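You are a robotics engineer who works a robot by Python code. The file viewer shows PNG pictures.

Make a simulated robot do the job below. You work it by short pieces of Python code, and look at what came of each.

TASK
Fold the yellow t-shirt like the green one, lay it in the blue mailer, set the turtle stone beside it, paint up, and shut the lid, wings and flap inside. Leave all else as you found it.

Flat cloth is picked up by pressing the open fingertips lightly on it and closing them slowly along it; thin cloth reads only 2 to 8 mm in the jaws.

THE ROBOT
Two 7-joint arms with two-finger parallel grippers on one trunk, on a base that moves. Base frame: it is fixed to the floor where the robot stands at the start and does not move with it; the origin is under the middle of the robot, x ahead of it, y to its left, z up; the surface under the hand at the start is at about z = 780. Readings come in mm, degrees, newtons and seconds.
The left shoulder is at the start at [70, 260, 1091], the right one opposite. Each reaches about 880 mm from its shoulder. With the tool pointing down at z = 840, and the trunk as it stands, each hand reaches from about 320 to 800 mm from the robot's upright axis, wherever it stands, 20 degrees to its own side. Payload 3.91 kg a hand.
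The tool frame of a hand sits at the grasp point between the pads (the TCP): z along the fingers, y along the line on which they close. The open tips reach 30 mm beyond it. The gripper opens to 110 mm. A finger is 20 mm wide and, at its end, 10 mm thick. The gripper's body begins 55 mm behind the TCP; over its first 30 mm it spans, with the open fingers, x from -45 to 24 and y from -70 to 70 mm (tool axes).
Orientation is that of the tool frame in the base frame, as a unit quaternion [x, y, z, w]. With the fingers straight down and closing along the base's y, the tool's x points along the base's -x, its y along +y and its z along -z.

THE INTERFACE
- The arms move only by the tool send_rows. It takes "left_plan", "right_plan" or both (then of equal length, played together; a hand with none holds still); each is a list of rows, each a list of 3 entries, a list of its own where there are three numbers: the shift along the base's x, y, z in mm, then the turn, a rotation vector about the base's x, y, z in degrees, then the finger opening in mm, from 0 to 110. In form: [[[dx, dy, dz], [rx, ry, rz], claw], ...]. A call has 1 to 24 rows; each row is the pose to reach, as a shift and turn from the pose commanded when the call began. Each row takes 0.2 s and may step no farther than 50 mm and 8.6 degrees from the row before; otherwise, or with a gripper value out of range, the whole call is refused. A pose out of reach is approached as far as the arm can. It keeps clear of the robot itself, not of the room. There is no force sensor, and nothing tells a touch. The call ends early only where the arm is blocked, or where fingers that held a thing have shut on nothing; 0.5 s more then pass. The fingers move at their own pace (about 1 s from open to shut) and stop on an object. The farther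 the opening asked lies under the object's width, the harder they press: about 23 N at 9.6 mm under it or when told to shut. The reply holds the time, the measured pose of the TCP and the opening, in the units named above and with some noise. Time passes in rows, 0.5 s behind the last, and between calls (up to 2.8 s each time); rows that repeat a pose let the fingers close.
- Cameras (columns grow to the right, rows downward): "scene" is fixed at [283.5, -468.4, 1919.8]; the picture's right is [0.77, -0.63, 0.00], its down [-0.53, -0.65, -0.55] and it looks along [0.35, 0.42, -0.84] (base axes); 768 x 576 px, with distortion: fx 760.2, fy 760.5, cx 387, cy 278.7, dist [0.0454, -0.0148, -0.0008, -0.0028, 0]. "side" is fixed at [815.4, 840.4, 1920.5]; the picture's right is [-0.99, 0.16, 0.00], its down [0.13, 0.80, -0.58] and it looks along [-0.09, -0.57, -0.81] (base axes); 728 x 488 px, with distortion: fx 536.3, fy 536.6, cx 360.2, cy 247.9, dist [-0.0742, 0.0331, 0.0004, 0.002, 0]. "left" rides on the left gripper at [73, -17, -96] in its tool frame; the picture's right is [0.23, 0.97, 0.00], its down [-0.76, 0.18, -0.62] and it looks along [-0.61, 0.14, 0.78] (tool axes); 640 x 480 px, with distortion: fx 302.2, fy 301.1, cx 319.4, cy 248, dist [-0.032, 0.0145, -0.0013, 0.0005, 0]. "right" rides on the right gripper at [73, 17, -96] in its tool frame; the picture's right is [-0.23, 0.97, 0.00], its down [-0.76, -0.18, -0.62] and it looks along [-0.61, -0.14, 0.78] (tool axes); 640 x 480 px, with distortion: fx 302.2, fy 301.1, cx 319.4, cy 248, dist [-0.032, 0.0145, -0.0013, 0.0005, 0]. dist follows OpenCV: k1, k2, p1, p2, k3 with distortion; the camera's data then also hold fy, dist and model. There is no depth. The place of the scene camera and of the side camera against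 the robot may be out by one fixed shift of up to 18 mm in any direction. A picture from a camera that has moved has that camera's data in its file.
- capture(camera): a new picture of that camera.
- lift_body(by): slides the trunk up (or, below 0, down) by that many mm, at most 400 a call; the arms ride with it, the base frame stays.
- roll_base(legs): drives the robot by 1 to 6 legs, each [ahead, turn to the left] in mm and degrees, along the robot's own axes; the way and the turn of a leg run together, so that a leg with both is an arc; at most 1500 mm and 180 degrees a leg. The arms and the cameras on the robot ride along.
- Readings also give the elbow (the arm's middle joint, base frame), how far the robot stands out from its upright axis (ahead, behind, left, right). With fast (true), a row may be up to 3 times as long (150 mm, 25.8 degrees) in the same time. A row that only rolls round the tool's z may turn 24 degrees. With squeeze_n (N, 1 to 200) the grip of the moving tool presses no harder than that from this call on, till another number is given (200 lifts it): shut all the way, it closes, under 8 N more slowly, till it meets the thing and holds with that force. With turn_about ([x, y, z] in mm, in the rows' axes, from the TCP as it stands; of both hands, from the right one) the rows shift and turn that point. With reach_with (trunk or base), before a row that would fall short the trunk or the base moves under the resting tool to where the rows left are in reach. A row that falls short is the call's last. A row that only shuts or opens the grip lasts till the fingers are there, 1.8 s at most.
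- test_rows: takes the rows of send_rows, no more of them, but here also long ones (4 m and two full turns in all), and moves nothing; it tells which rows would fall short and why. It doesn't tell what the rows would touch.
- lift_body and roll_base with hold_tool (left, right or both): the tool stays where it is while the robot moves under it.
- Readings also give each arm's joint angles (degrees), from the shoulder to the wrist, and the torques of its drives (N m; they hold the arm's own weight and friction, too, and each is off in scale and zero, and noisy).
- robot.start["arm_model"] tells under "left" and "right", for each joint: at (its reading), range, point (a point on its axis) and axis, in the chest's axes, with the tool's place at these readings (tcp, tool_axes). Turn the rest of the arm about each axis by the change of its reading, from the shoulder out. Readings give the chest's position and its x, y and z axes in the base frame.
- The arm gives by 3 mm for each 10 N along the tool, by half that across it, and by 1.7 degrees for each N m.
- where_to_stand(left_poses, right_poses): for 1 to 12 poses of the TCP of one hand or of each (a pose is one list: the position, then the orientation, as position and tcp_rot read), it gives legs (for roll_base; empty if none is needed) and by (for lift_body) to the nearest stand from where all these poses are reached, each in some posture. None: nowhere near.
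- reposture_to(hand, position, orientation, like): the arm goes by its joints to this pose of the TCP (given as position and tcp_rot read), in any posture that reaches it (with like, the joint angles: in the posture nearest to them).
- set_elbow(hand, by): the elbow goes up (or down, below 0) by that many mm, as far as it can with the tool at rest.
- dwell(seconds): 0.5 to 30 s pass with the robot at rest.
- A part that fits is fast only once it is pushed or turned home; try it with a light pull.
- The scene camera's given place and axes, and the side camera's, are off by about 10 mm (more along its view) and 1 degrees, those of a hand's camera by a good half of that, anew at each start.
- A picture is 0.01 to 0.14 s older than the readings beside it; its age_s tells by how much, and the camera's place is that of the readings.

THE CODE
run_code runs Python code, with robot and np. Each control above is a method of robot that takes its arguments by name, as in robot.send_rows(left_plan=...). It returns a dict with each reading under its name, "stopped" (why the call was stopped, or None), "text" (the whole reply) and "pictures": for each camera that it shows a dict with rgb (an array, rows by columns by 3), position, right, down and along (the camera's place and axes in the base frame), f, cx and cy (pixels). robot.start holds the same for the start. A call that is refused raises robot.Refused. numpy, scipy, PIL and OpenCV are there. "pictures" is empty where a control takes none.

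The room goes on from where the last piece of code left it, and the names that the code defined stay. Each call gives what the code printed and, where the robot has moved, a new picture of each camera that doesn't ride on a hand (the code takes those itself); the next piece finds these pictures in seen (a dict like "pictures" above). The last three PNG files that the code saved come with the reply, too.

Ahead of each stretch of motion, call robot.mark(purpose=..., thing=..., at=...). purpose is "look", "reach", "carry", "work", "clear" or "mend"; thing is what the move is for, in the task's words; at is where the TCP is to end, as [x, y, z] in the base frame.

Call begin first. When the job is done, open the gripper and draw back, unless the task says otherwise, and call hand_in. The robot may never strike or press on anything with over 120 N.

Request:
begin()

```text
The code runs in /workdir/runs/start0.
t: 0.0
left_position: [499.8, 387.1, 1019.6]
left_tcp_rot: [0.0, 1.0, 0.0, -0.001]
left_gripper_width: 110.0
left_joint angles: [-39.9, 138.7, 45.0, 101.4, -75.7, 33.1, 139.6]
left_joint torques: [17.5, 7.54, 6.89, -3.38, -0.03, -0.03, -0.3]
left_elbow: [278.0, 494.0, 1306.0]
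right_position: [456.0, -28.0, 941.7]
right_tcp_rot: [0.0, 1.0, 0.0, 0.0]
right_gripper_width: 110.0
right_joint angles: [135.8, -4.2, -132.1, 108.4, -34.3, 31.3, -159.2]
right_joint torques: [21.26, 5.65, 4.39, -5.54, 0.05, 0.03, 0.1]
right_elbow: [347.0, -209.0, 1346.0]
trunk travel left (down, up): [-601.0, 339.0]
robot x, y, heading: [-2.7, 0.2, -0.2]
stands out: [550.0, 280.0, 580.0, 320.0]
chest position: [0.2, 0.2, 1090.8]
chest axes: [[1.0, 0.0, -0.0002], [0.0, 1.0, -0.0002], [0.0002, 0.0002, 1.0]]
at 0 s; pictures: scene, side
```

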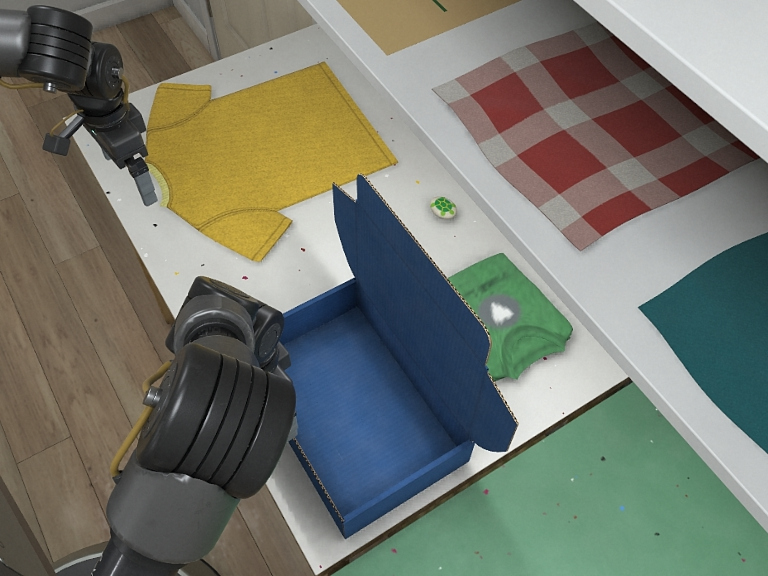

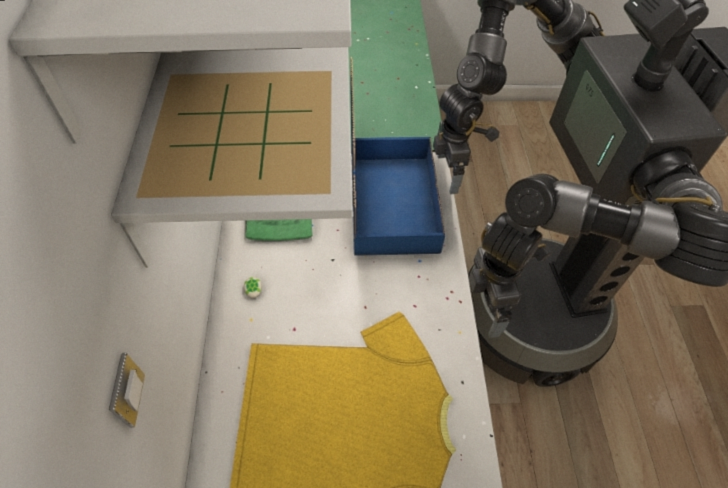

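```python
from PIL import Image
import cv2
print(robot.start.keys())
for k,v in robot.start.items():
    if k not in('pictures',): print(k, str(v)[:1500])
P={}
for c in ['scene','side','left','right']:
    r=robot.capture(camera=c)
    P[c]=r['pictures'][c]
    print(c,{k:v for k,v in P[c].items() if k!='rgb'})
    Image.fromarray(P[c]['rgb']).save(f'{c}0.png')
im=Image.fromarray(P['scene']['rgb']).resize((1536,1152),Image.LANCZOS); im.save('scene0x2.png')
Image.fromarray(P['left']['rgb']).resize((1280,960),Image.LANCZOS).save('left0x2.png')
Image.fromarray(P['right']['rgb']).resize((1280,960),Image.LANCZOS).save('right0x2.png')
```

```text
dict_keys(['stopped', 'text', 't', 'left_position', 'left_tcp_rot', 'left_gripper_width', 'left_joint angles', 'left_joint torques', 'left_elbow', 'right_position', 'right_tcp_rot', 'right_gripper_width', 'right_joint angles', 'right_joint torques', 'right_elbow', 'trunk travel left (down, up)', 'robot x, y, heading', 'stands out', 'chest position', 'chest axes', 'pictures', 'arm_model'])
stopped None
text t: 0.0
left_position: [499.8, 387.1, 1019.6]
left_tcp_rot: [0.0, 1.0, 0.0, -0.001]
left_gripper_width: 110.0
left_joint angles: [-39.9, 138.7, 45.0, 101.4, -75.7, 33.1, 139.6]
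left_joint torques: [17.5, 7.54, 6.89, -3.38, -0.03, -0.03, -0.3]
left_elbow: [278.0, 494.0, 1306.0]
right_position: [456.0, -28.0, 941.7]
right_tcp_rot: [0.0, 1.0, 0.0, 0.0]
right_gripper_width: 110.0
right_joint angles: [135.8, -4.2, -132.1, 108.4, -34.3, 31.3, -159.2]
right_joint torques: [21.26, 5.65, 4.39, -5.54, 0.05, 0.03, 0.1]
right_elbow: [347.0, -209.0, 1346.0]
trunk travel left (down, up): [-601.0, 339.0]
robot x, y, heading: [-2.7, 0.2, -0.2]
stands out: [550.0, 280.0, 580.0, 320.0]
chest position: [0.2, 0.2, 1090.8]
chest axes: [[1.0, 0.0, -0.0002], [0.0, 1.0, -0.0002], [0.0002, 0.0002, 1.0]]
t 0.0
left_position [499.8, 387.1, 1019.6]
left_tcp_rot [0.0, 1.0, 0.0, -0.001]
left_gripper_width 110.0
left_joint angles [-39.9, 138.7, 45.0, 101.4, -75.7, 33.1, 139.6]
left_joint torques [17.5, 7.54, 6.89, -3.38, -0.03, -0.03, -0.3]
left_elbow [278.0, 494.0, 1306.0]
right_position [456.0, -28.0, 941.7]
right_tcp_rot [0.0, 1.0, 0.0, 0.0]
right_gripper_width 110.0
right_joint angles [135.8, -4.2, -132.1, 108.4, -34.3, 31.3, -159.2]
right_joint torques [21.26, 5.65, 4.39, -5.54, 0.05, 0.03, 0.1]
right_elbow [347.0, -209.0, 1346.0]
trunk travel left (down, up) [-601.0, 339.0]
robot x, y, heading [-2.7, 0.2, -0.2]
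stands out [550.0, 280.0, 580.0, 320.0]
chest position [0.2, 0.2, 1090.8]
chest axes [[1.0, 0.0, -0.0002], [0.0, 1.0, -0.0002], [0.0002, 0.0002, 1.0]]
arm_model {'left': {'at': [-39.88, 138.67, 44.99, 101.43, -75.74, 33.08, 139.65], 'range': [[-66.0, 170.0], [-23.0, 147.0], [-147.0, 147.0], [2.0, 144.0], [-84.0, 84.0], [-115.0, 115.0], [-172.0, 172.0]], 'point': [[69.8, 187.6, 0.1], [69.8, 259.9, 0.1], [124.5, 334.9, 65.6], [278.1, 493.3, 215.3], [467.3, 359.0, 184.1], [499.5, 386.5, 119.1], [499.5, 386.6, 64.1]], 'axis': [[0.0, -1.0, -0.0002], [0.7675, 0.0001, -0.6411], [-0.4814, -0.6602, -0.5765], [0.2431, 0.5313, -0.8116], [-0.6387, -0.542, -0.5461], [-0.6476, 0.762, 0.0013], [0.0006, -0.0012, 1.0]], 'slides': [False, False, False, False, False, False, False], 'tcp': [499.4, 386.7, -70.9], 'tool_axes': [[-1.0, -0.0002, 0.0006], [-0.0002, 1.0, 0.0012], [-0.0006, 0.0012, -1.0]]}, 'right': {'at': [135.82, -4.24, -132.14, 108.38, -34.26, 31.27, -159.23], 'range': [[-66.0, 170.0], [-23.0, 147.0], [-147.0, 147.0], [2.0, 144.0], [-84.0, 84.0], [-115.0, 115.0], [-172.0, 172.0]], 'point': [[69.8, -188.0, 0.0], [69.8, -260.4, 0.0], [148.7, -252.0, 81.2], [346.5, -209.5, 255.0], [418.0, -42.6, 107.2], [455.7, -28.3, 40.9], [455.7, -28.3, -14.1]], 'axis': [[0.0, -1.0, -0.0002], [0.7173, 0.0001, -0.6968], [0.6949, 0.0738, 0.7153], [-0.5664, 0.669, 0.4812], [0.7991, 0.3032, 0.5191], [-0.3547, 0.935, 0.0], [0.0, 0.0, -1.0]], 'slides': [False, False, False, False, False, False, False], 'tcp': [455.7, -28.3, -149.1], 'tool_axes': [[-1.0, -0.0002, 0.0], [-0.0002, 1.0, 0.0], [0.0, 0.0, -1.0]]}}
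scene {'position': array([ 283.5, -468.4, 1919.8]), 'right': array([ 0.7748, -0.6322,  0.    ]), 'down': array([-0.5288, -0.648 , -0.5482]), 'along': array([ 0.3466,  0.4247, -0.8363]), 'f': 760.2, 'cx': 387.0, 'cy': 278.7, 'fy': 760.5, 'dist': array([ 0.0454, -0.0148, -0.0008, -0.0028,  0.    ]), 'model': 'radial', 'age_s': 0.071}
side {'position': array([ 815.4,  840.4, 1920.5]), 'right': array([-0.9867,  0.1624,  0.    ]), 'down': array([ 0.1322,  0.8032, -0.5808]), 'along': array([-0.0943, -0.5731, -0.814 ]), 'f': 536.3, 'cx': 360.2, 'cy': 247.9, 'fy': 536.6, 'dist': array([-0.0742,  0.0331,  0.0004,  0.002 ,  0.    ]), 'model': 'radial', 'age_s': 0.055}
left {'position': array([ 426.8,  370.5, 1115.6]), 'right': array([-2.276e-01,  9.737e-01,  1.000e-04]), 'down': array([0.7624, 0.1782, 0.6221]), 'along': array([ 0.6057,  0.1418, -0.783 ]), 'f': 302.2, 'cx': 319.4, 'cy': 248.0, 'fy': 301.1, 'dist': array([-0.032 ,  0.0145, -0.0013,  0.0005,  0.    ]), 'model': 'radial', 'age_s': 0.035}
right {'position': array([ 382.9,  -11.1, 1038.1]), 'right': array([ 0.2271,  0.9739, -0.0016]), 'down': array([ 0.7622, -0.1767,  0.6228]), 'along': array([ 0.6063, -0.1426, -0.7824]), 'f': 302.2, 'cx': 319.4, 'cy': 248.0, 'fy': 301.1, 'dist': array([-0.032 ,  0.0145, -0.0013,  0.0005,  0.    ]), 'model': 'radial', 'age_s': 0.047}
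at 0 s; pictures: scene0x2.png, left0x2.png, right0x2.png
```

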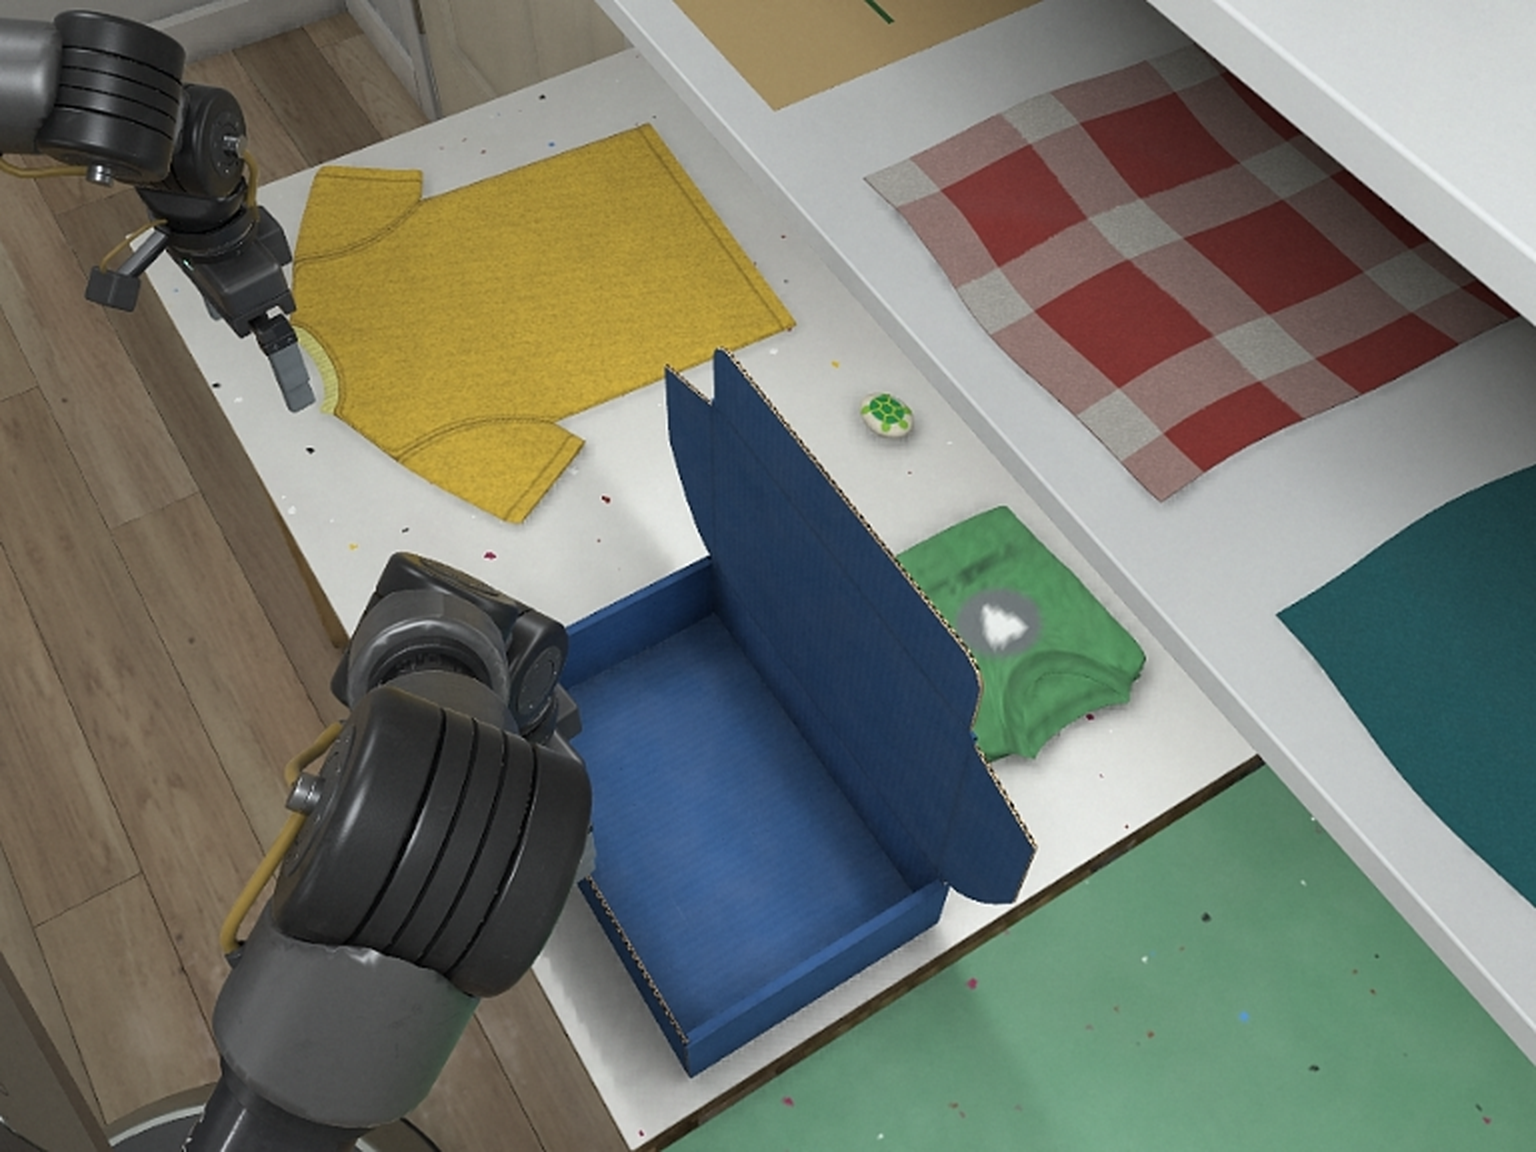

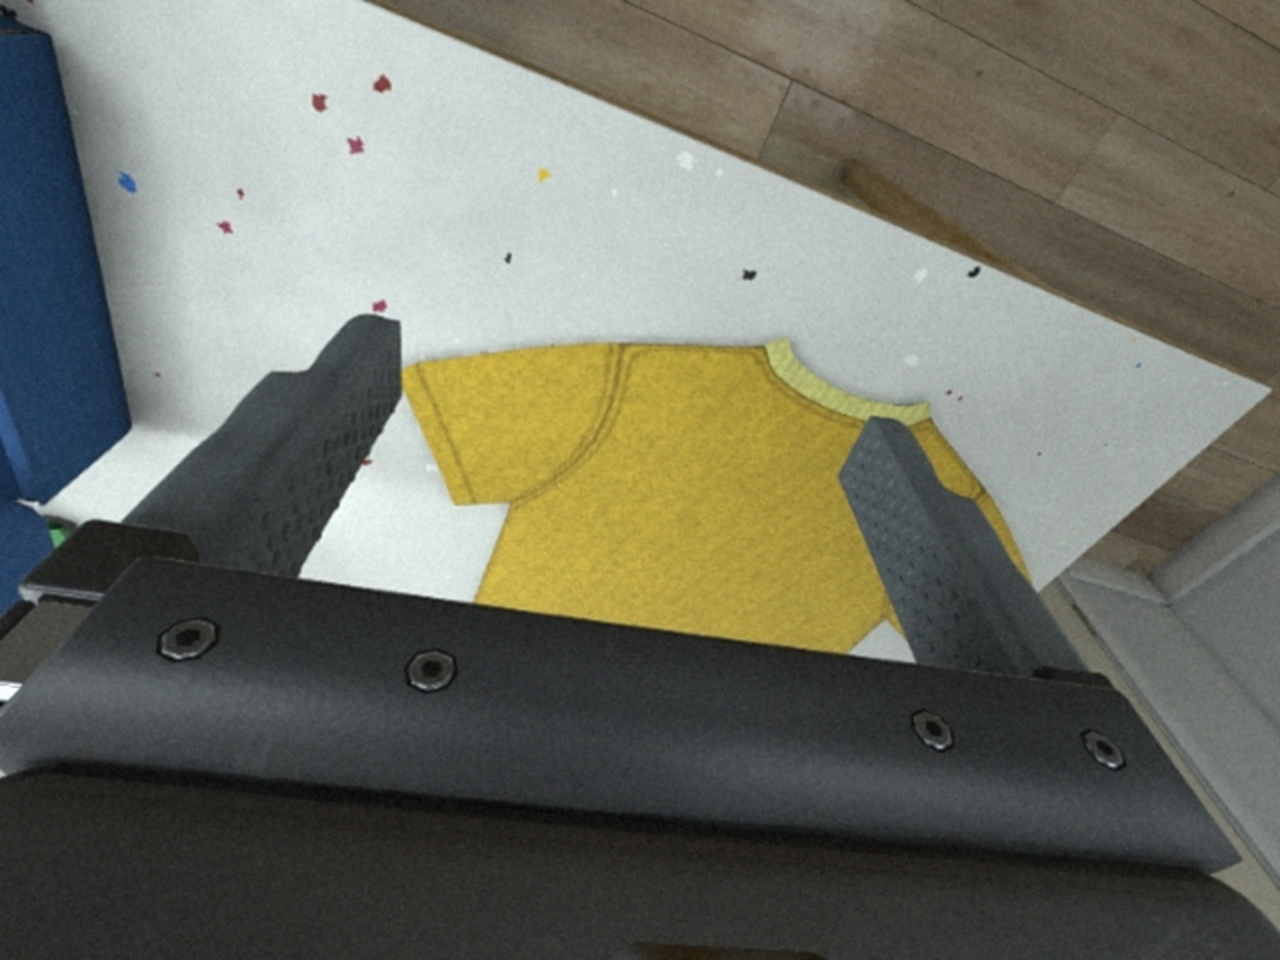

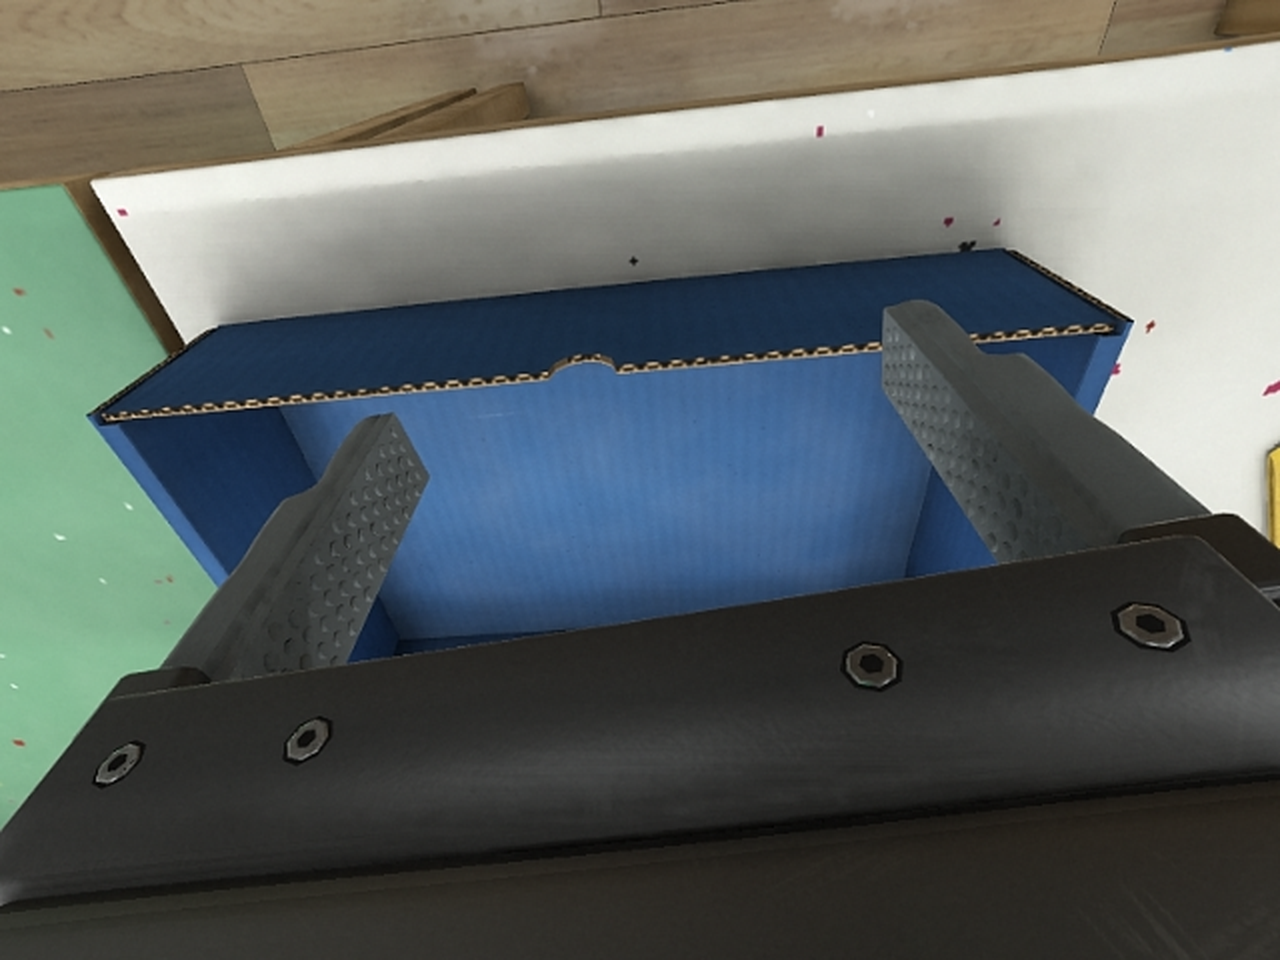

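```python
def crop(pic,box,s,name):
    rgb=pic['rgb'] if isinstance(pic,dict) else pic
    im=Image.fromarray(rgb).crop(box); im=im.resize((int(im.width*s),int(im.height*s)),Image.BICUBIC); im.save(name)
crop(P['scene'],(430,230,600,400),7,'a.png')
crop(P['side'],(180,100,520,488),3,'b.png')
crop(P['scene'],(260,150,560,560),3,'c.png')
```

```text
at 0 s; pictures: a.png, b.png, c.png
```

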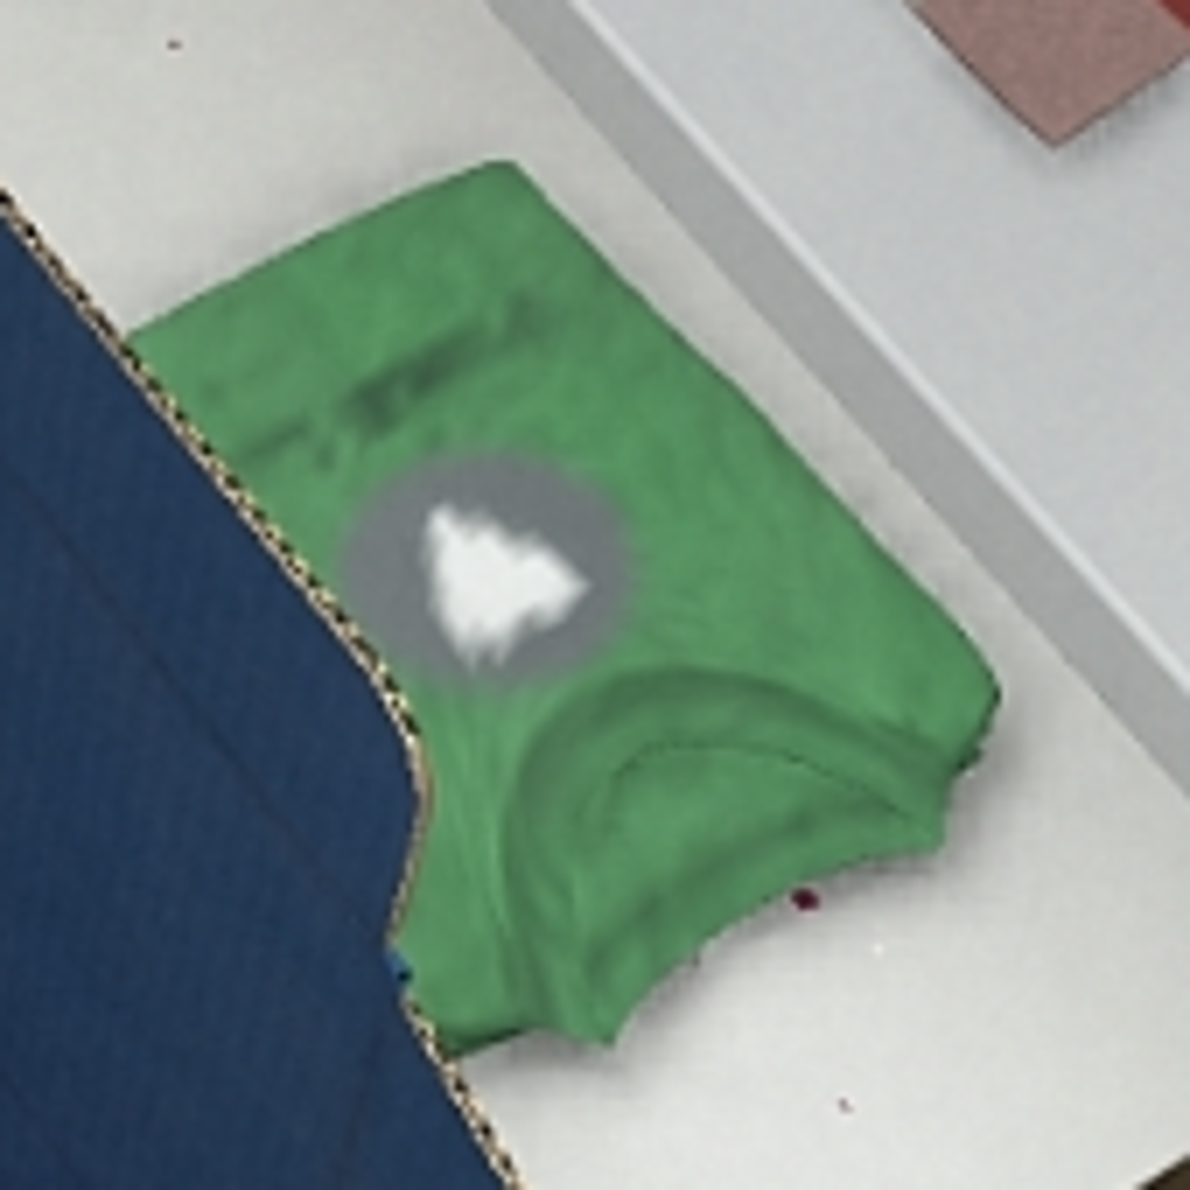

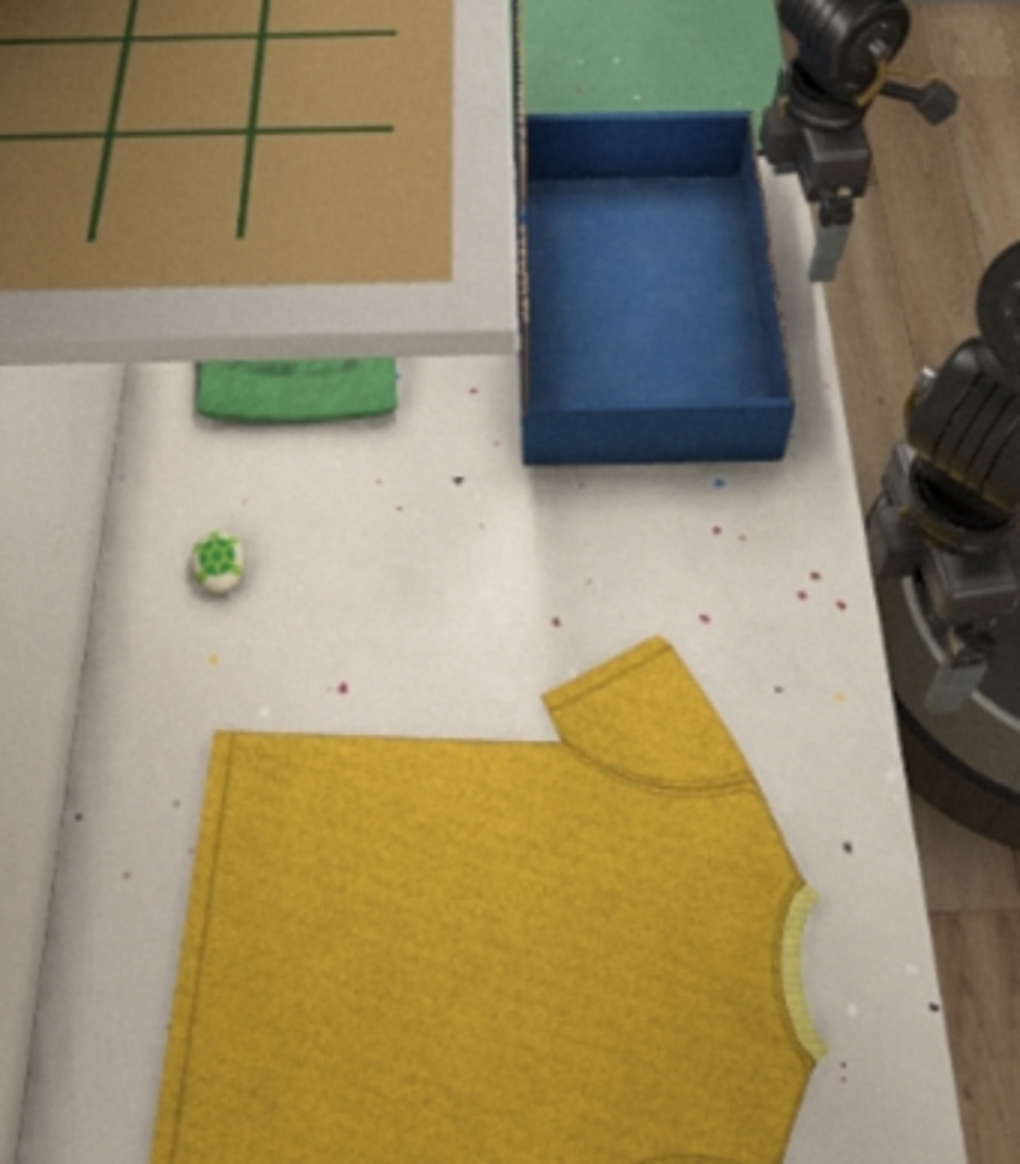

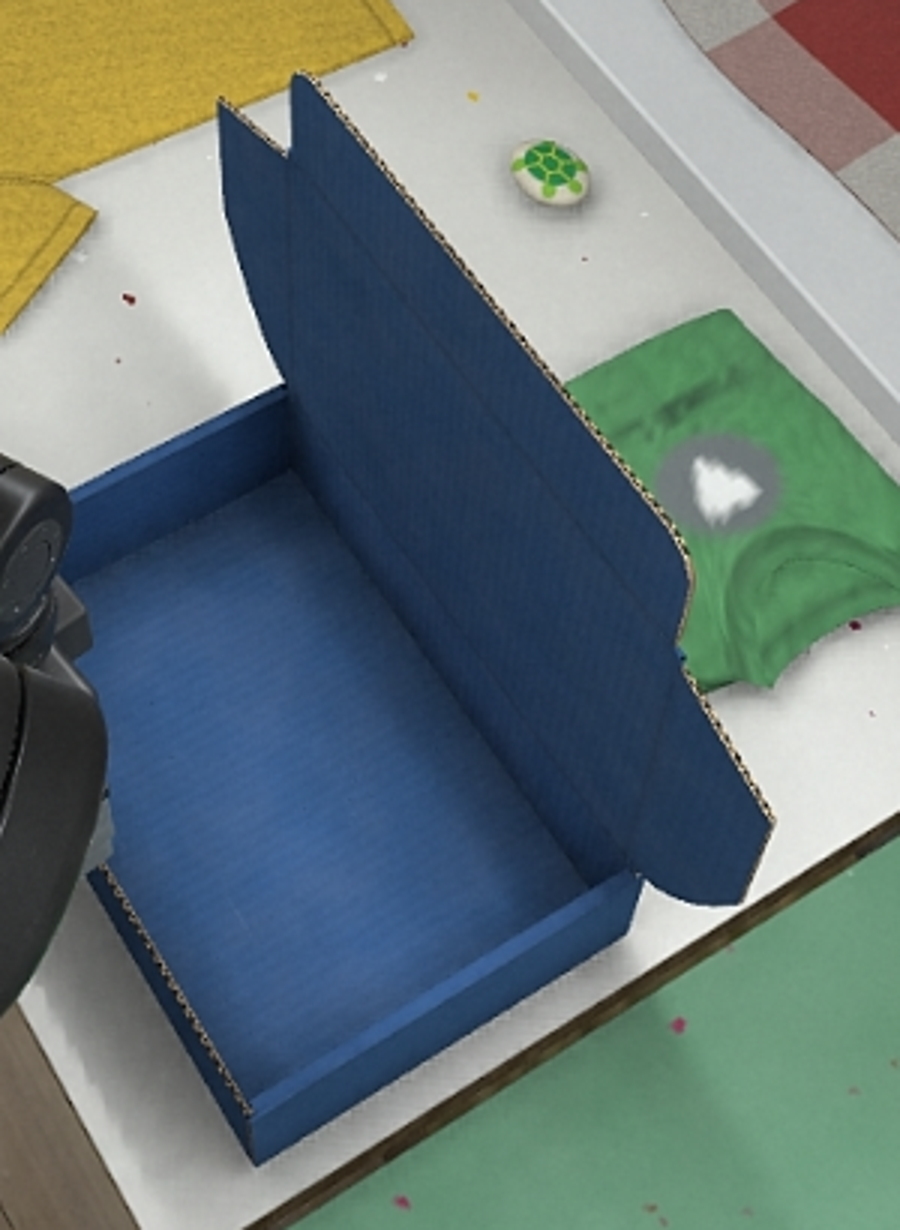

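```python
from scipy.spatial.transform import Rotation as Rot
def camR(p):
    R=np.array([p['right'],p['down'],p['along']],float)
    U,_,Vt=np.linalg.svd(R); return U@Vt
def Kof(p): return np.array([[p['f'],0,p['cx']],[0,p['fy'],p['cy']],[0,0,1.]])
def proj(p,X):
    X=np.asarray(X,float).reshape(-1,3); c=(X-p['position'])@camR(p).T
    x=c[:,0]/c[:,2]; y=c[:,1]/c[:,2]; k1,k2,p1,p2,k3=p['dist']; r2=x*x+y*y
    s=1+k1*r2+k2*r2*r2+k3*r2**3
    xd=x*s+2*p1*x*y+p2*(r2+2*x*x); yd=y*s+p1*(r2+2*y*y)+2*p2*x*y
    uv=np.c_[p['f']*xd+p['cx'],p['fy']*yd+p['cy']]
    uv[(c[:,2]<=1)|(r2>3.5)]=-1e4
    return uv
def ray(p,uv):
    uv=np.asarray(uv,float).reshape(-1,1,2)
    n=cv2.undistortPointsIter(uv,Kof(p),np.array(p['dist'],float),None,None,(cv2.TERM_CRITERIA_COUNT|cv2.TERM_CRITERIA_EPS,50,1e-9)).reshape(-1,2)
    d=np.c_[n,np.ones(len(n))]@camR(p); return d/np.linalg.norm(d,axis=1)[:,None]
def onz(p,uv,z=780):
    d=ray(p,uv); t=(z-p['position'][2])/d[:,2]; return p['position']+d*t[:,None]
def tri(obs):
    A=np.zeros((3,3)); b=np.zeros(3)
    for p,uv in obs:
        d=ray(p,uv)[0]; M=np.eye(3)-np.outer(d,d); A+=M; b+=M@p['position']
    X=np.linalg.solve(A,b)
    e=[np.linalg.norm(np.cross(X-p['position'],ray(p,uv)[0])) for p,uv in obs]
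    return X,np.round(e,1)
def ortho(p,xr=(350,1100),yr=(-350,900),z=780,s=1.0,grid=50,name=None):
    # picture: up=+x, left=+y
    xs=np.arange(xr[1],xr[0],-1/s); ys=np.arange(yr[1],yr[0],-1/s)
    Y,X=np.meshgrid(ys,xs); uv=proj(p,np.c_[X.ravel(),Y.ravel(),np.full(X.size,z)]).astype(np.float32)
    im=cv2.remap(p['rgb'],uv[:,0].reshape(X.shape),uv[:,1].reshape(X.shape),cv2.INTER_CUBIC)
    im=np.ascontiguousarray(im)
    if grid:
        ov=im.copy()
        for x in range(int(np.ceil(xr[0]/grid))*grid,xr[1]+1,grid):
            r=int(round((xr[1]-x)*s)); cv2.line(ov,(0,r),(im.shape[1],r),(255,0,0),1)
        for y in range(int(np.ceil(yr[0]/grid))*grid,yr[1]+1,grid):
            c=int(round((yr[1]-y)*s)); cv2.line(ov,(c,0),(c,im.shape[0]),(255,0,0),1)
        im=cv2.addWeighted(im,0.75,ov,0.25,0)
        for x in range(int(np.ceil(xr[0]/grid))*grid,xr[1]+1,grid):
            r=int(round((xr[1]-x)*s)); cv2.putText(im,str(x),(2,r-2),0,0.4,(255,0,0),1)
        for y in range(int(np.ceil(yr[0]/grid))*grid,yr[1]+1,grid):
            c=int(round((yr[1]-y)*s)); cv2.putText(im,str(y),(c+2,12),0,0.4,(255,0,0),1)
    if name: Image.fromarray(im).save(name)
    return im
ortho(P['scene'],name='a.png',s=1.1); ortho(P['side'],name='b.png',s=1.1); ortho(P['left'],name='c.png',s=1.1);
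```

```text
at 0 s; pictures: a.png, b.png, c.png
```

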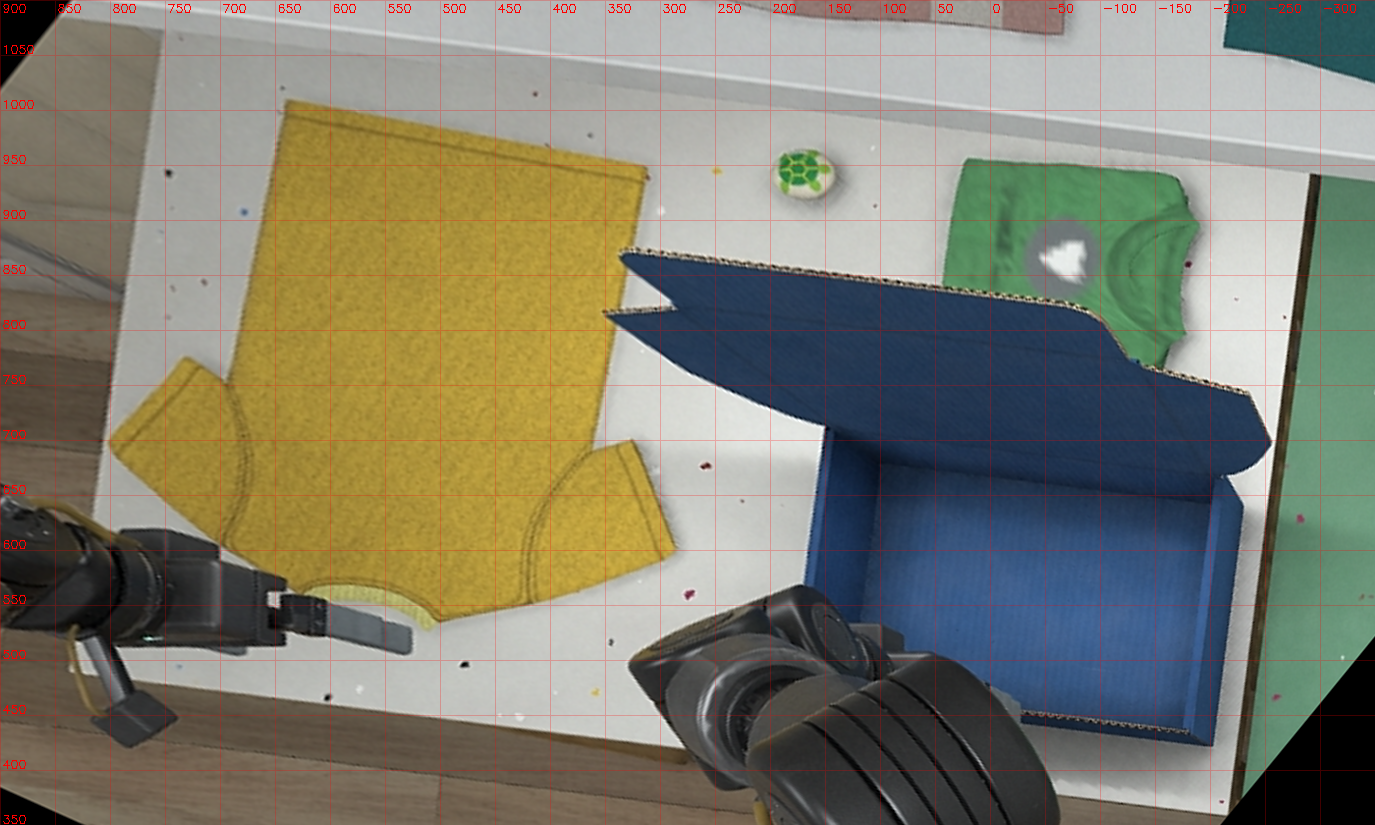

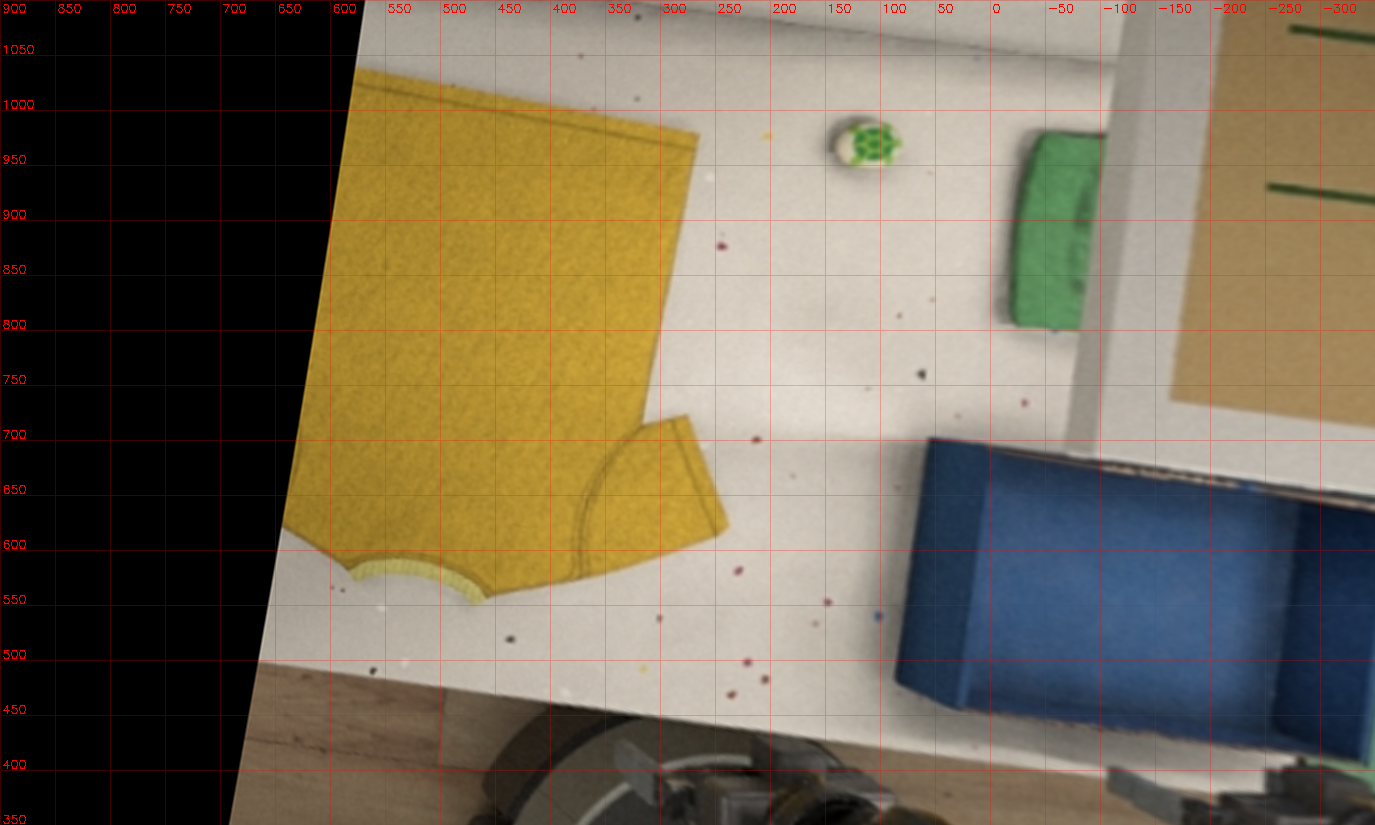

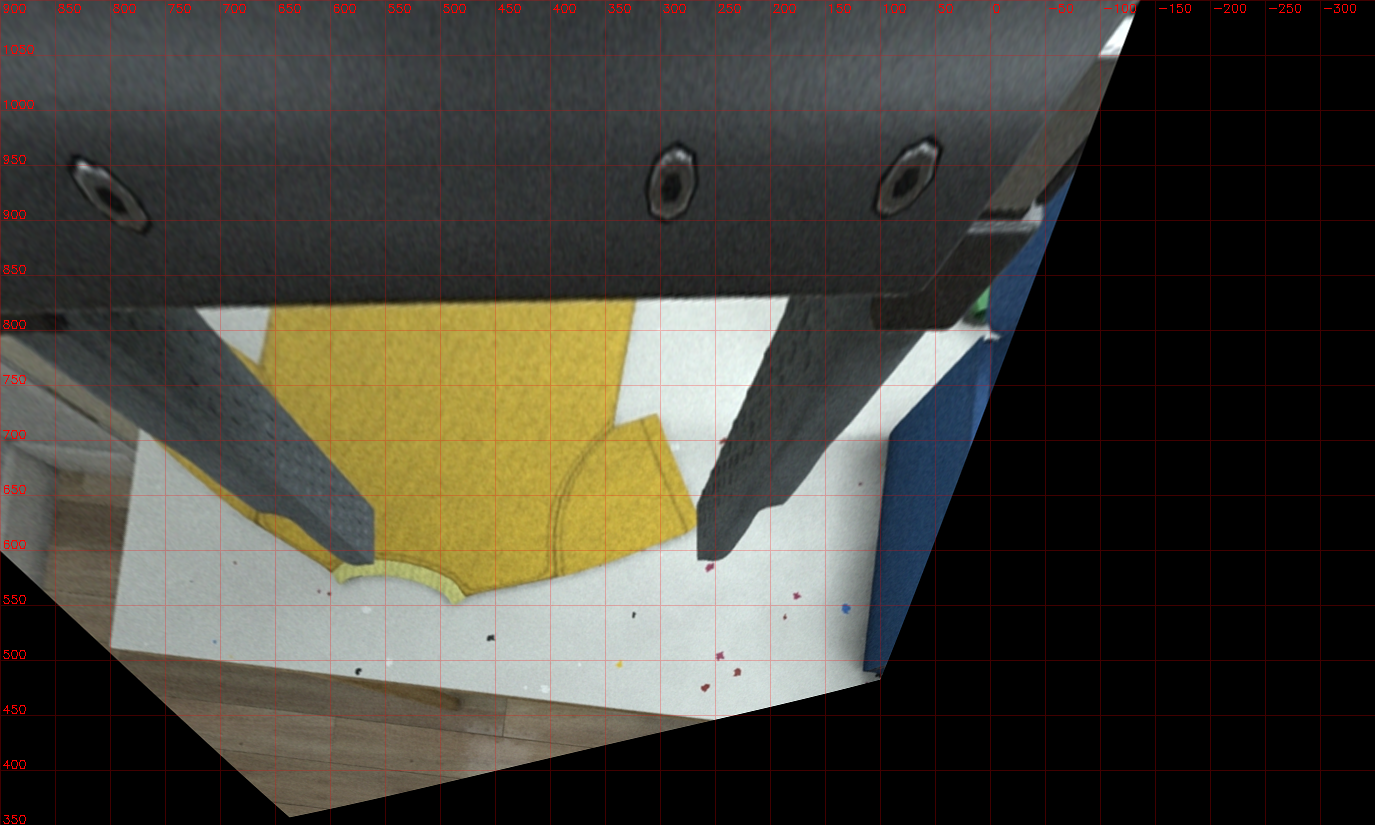

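```python
def avgcap(c,n=6):
    ps=[robot.capture(camera=c)['pictures'][c] for _ in range(n)]
    p=dict(ps[-1]); p['rgb']=np.clip(np.mean([q['rgb'].astype(float) for q in ps],0)+.5,0,255).astype(np.uint8)
    for k in ('position','right','down','along'): p[k]=np.mean([q[k] for q in ps],0)
    return p
P0={c:avgcap(c) for c in ['scene','side','left','right']}
ortho(P0['right'],name='a.png',s=1.1)
def gridcrop(pic,box,s,name,step=10):
    rgb=pic['rgb'] if isinstance(pic,dict) else pic
    x0,y0,x1,y1=box
    im=cv2.resize(np.ascontiguousarray(rgb[y0:y1,x0:x1]),None,fx=s,fy=s,interpolation=cv2.INTER_CUBIC)
    for x in range((x0//step+1)*step,x1,step):
        c=int((x-x0+.5)*s); cv2.line(im,(c,0),(c,8),(255,0,0),1); cv2.putText(im,str(x),(c-12,20),0,0.38,(255,0,0),1)
    for y in range((y0//step+1)*step,y1,step):
        r=int((y-y0+.5)*s); cv2.line(im,(0,r),(8,r),(255,0,0),1); cv2.putText(im,str(y),(10,r+4),0,0.38,(255,0,0),1)
    if name: Image.fromarray(im).save(name)
    return im
gridcrop(P0['scene'],(100,130,200,230),10,'b.png')
gridcrop(P0['side'],(420,140,540,350),6,'c.png')
print(robot.capture(camera='side')['t'] if 't' in robot.capture(camera='side') else None)
```

```text
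None
at 0 s; pictures: a.png, b.png, c.png
```

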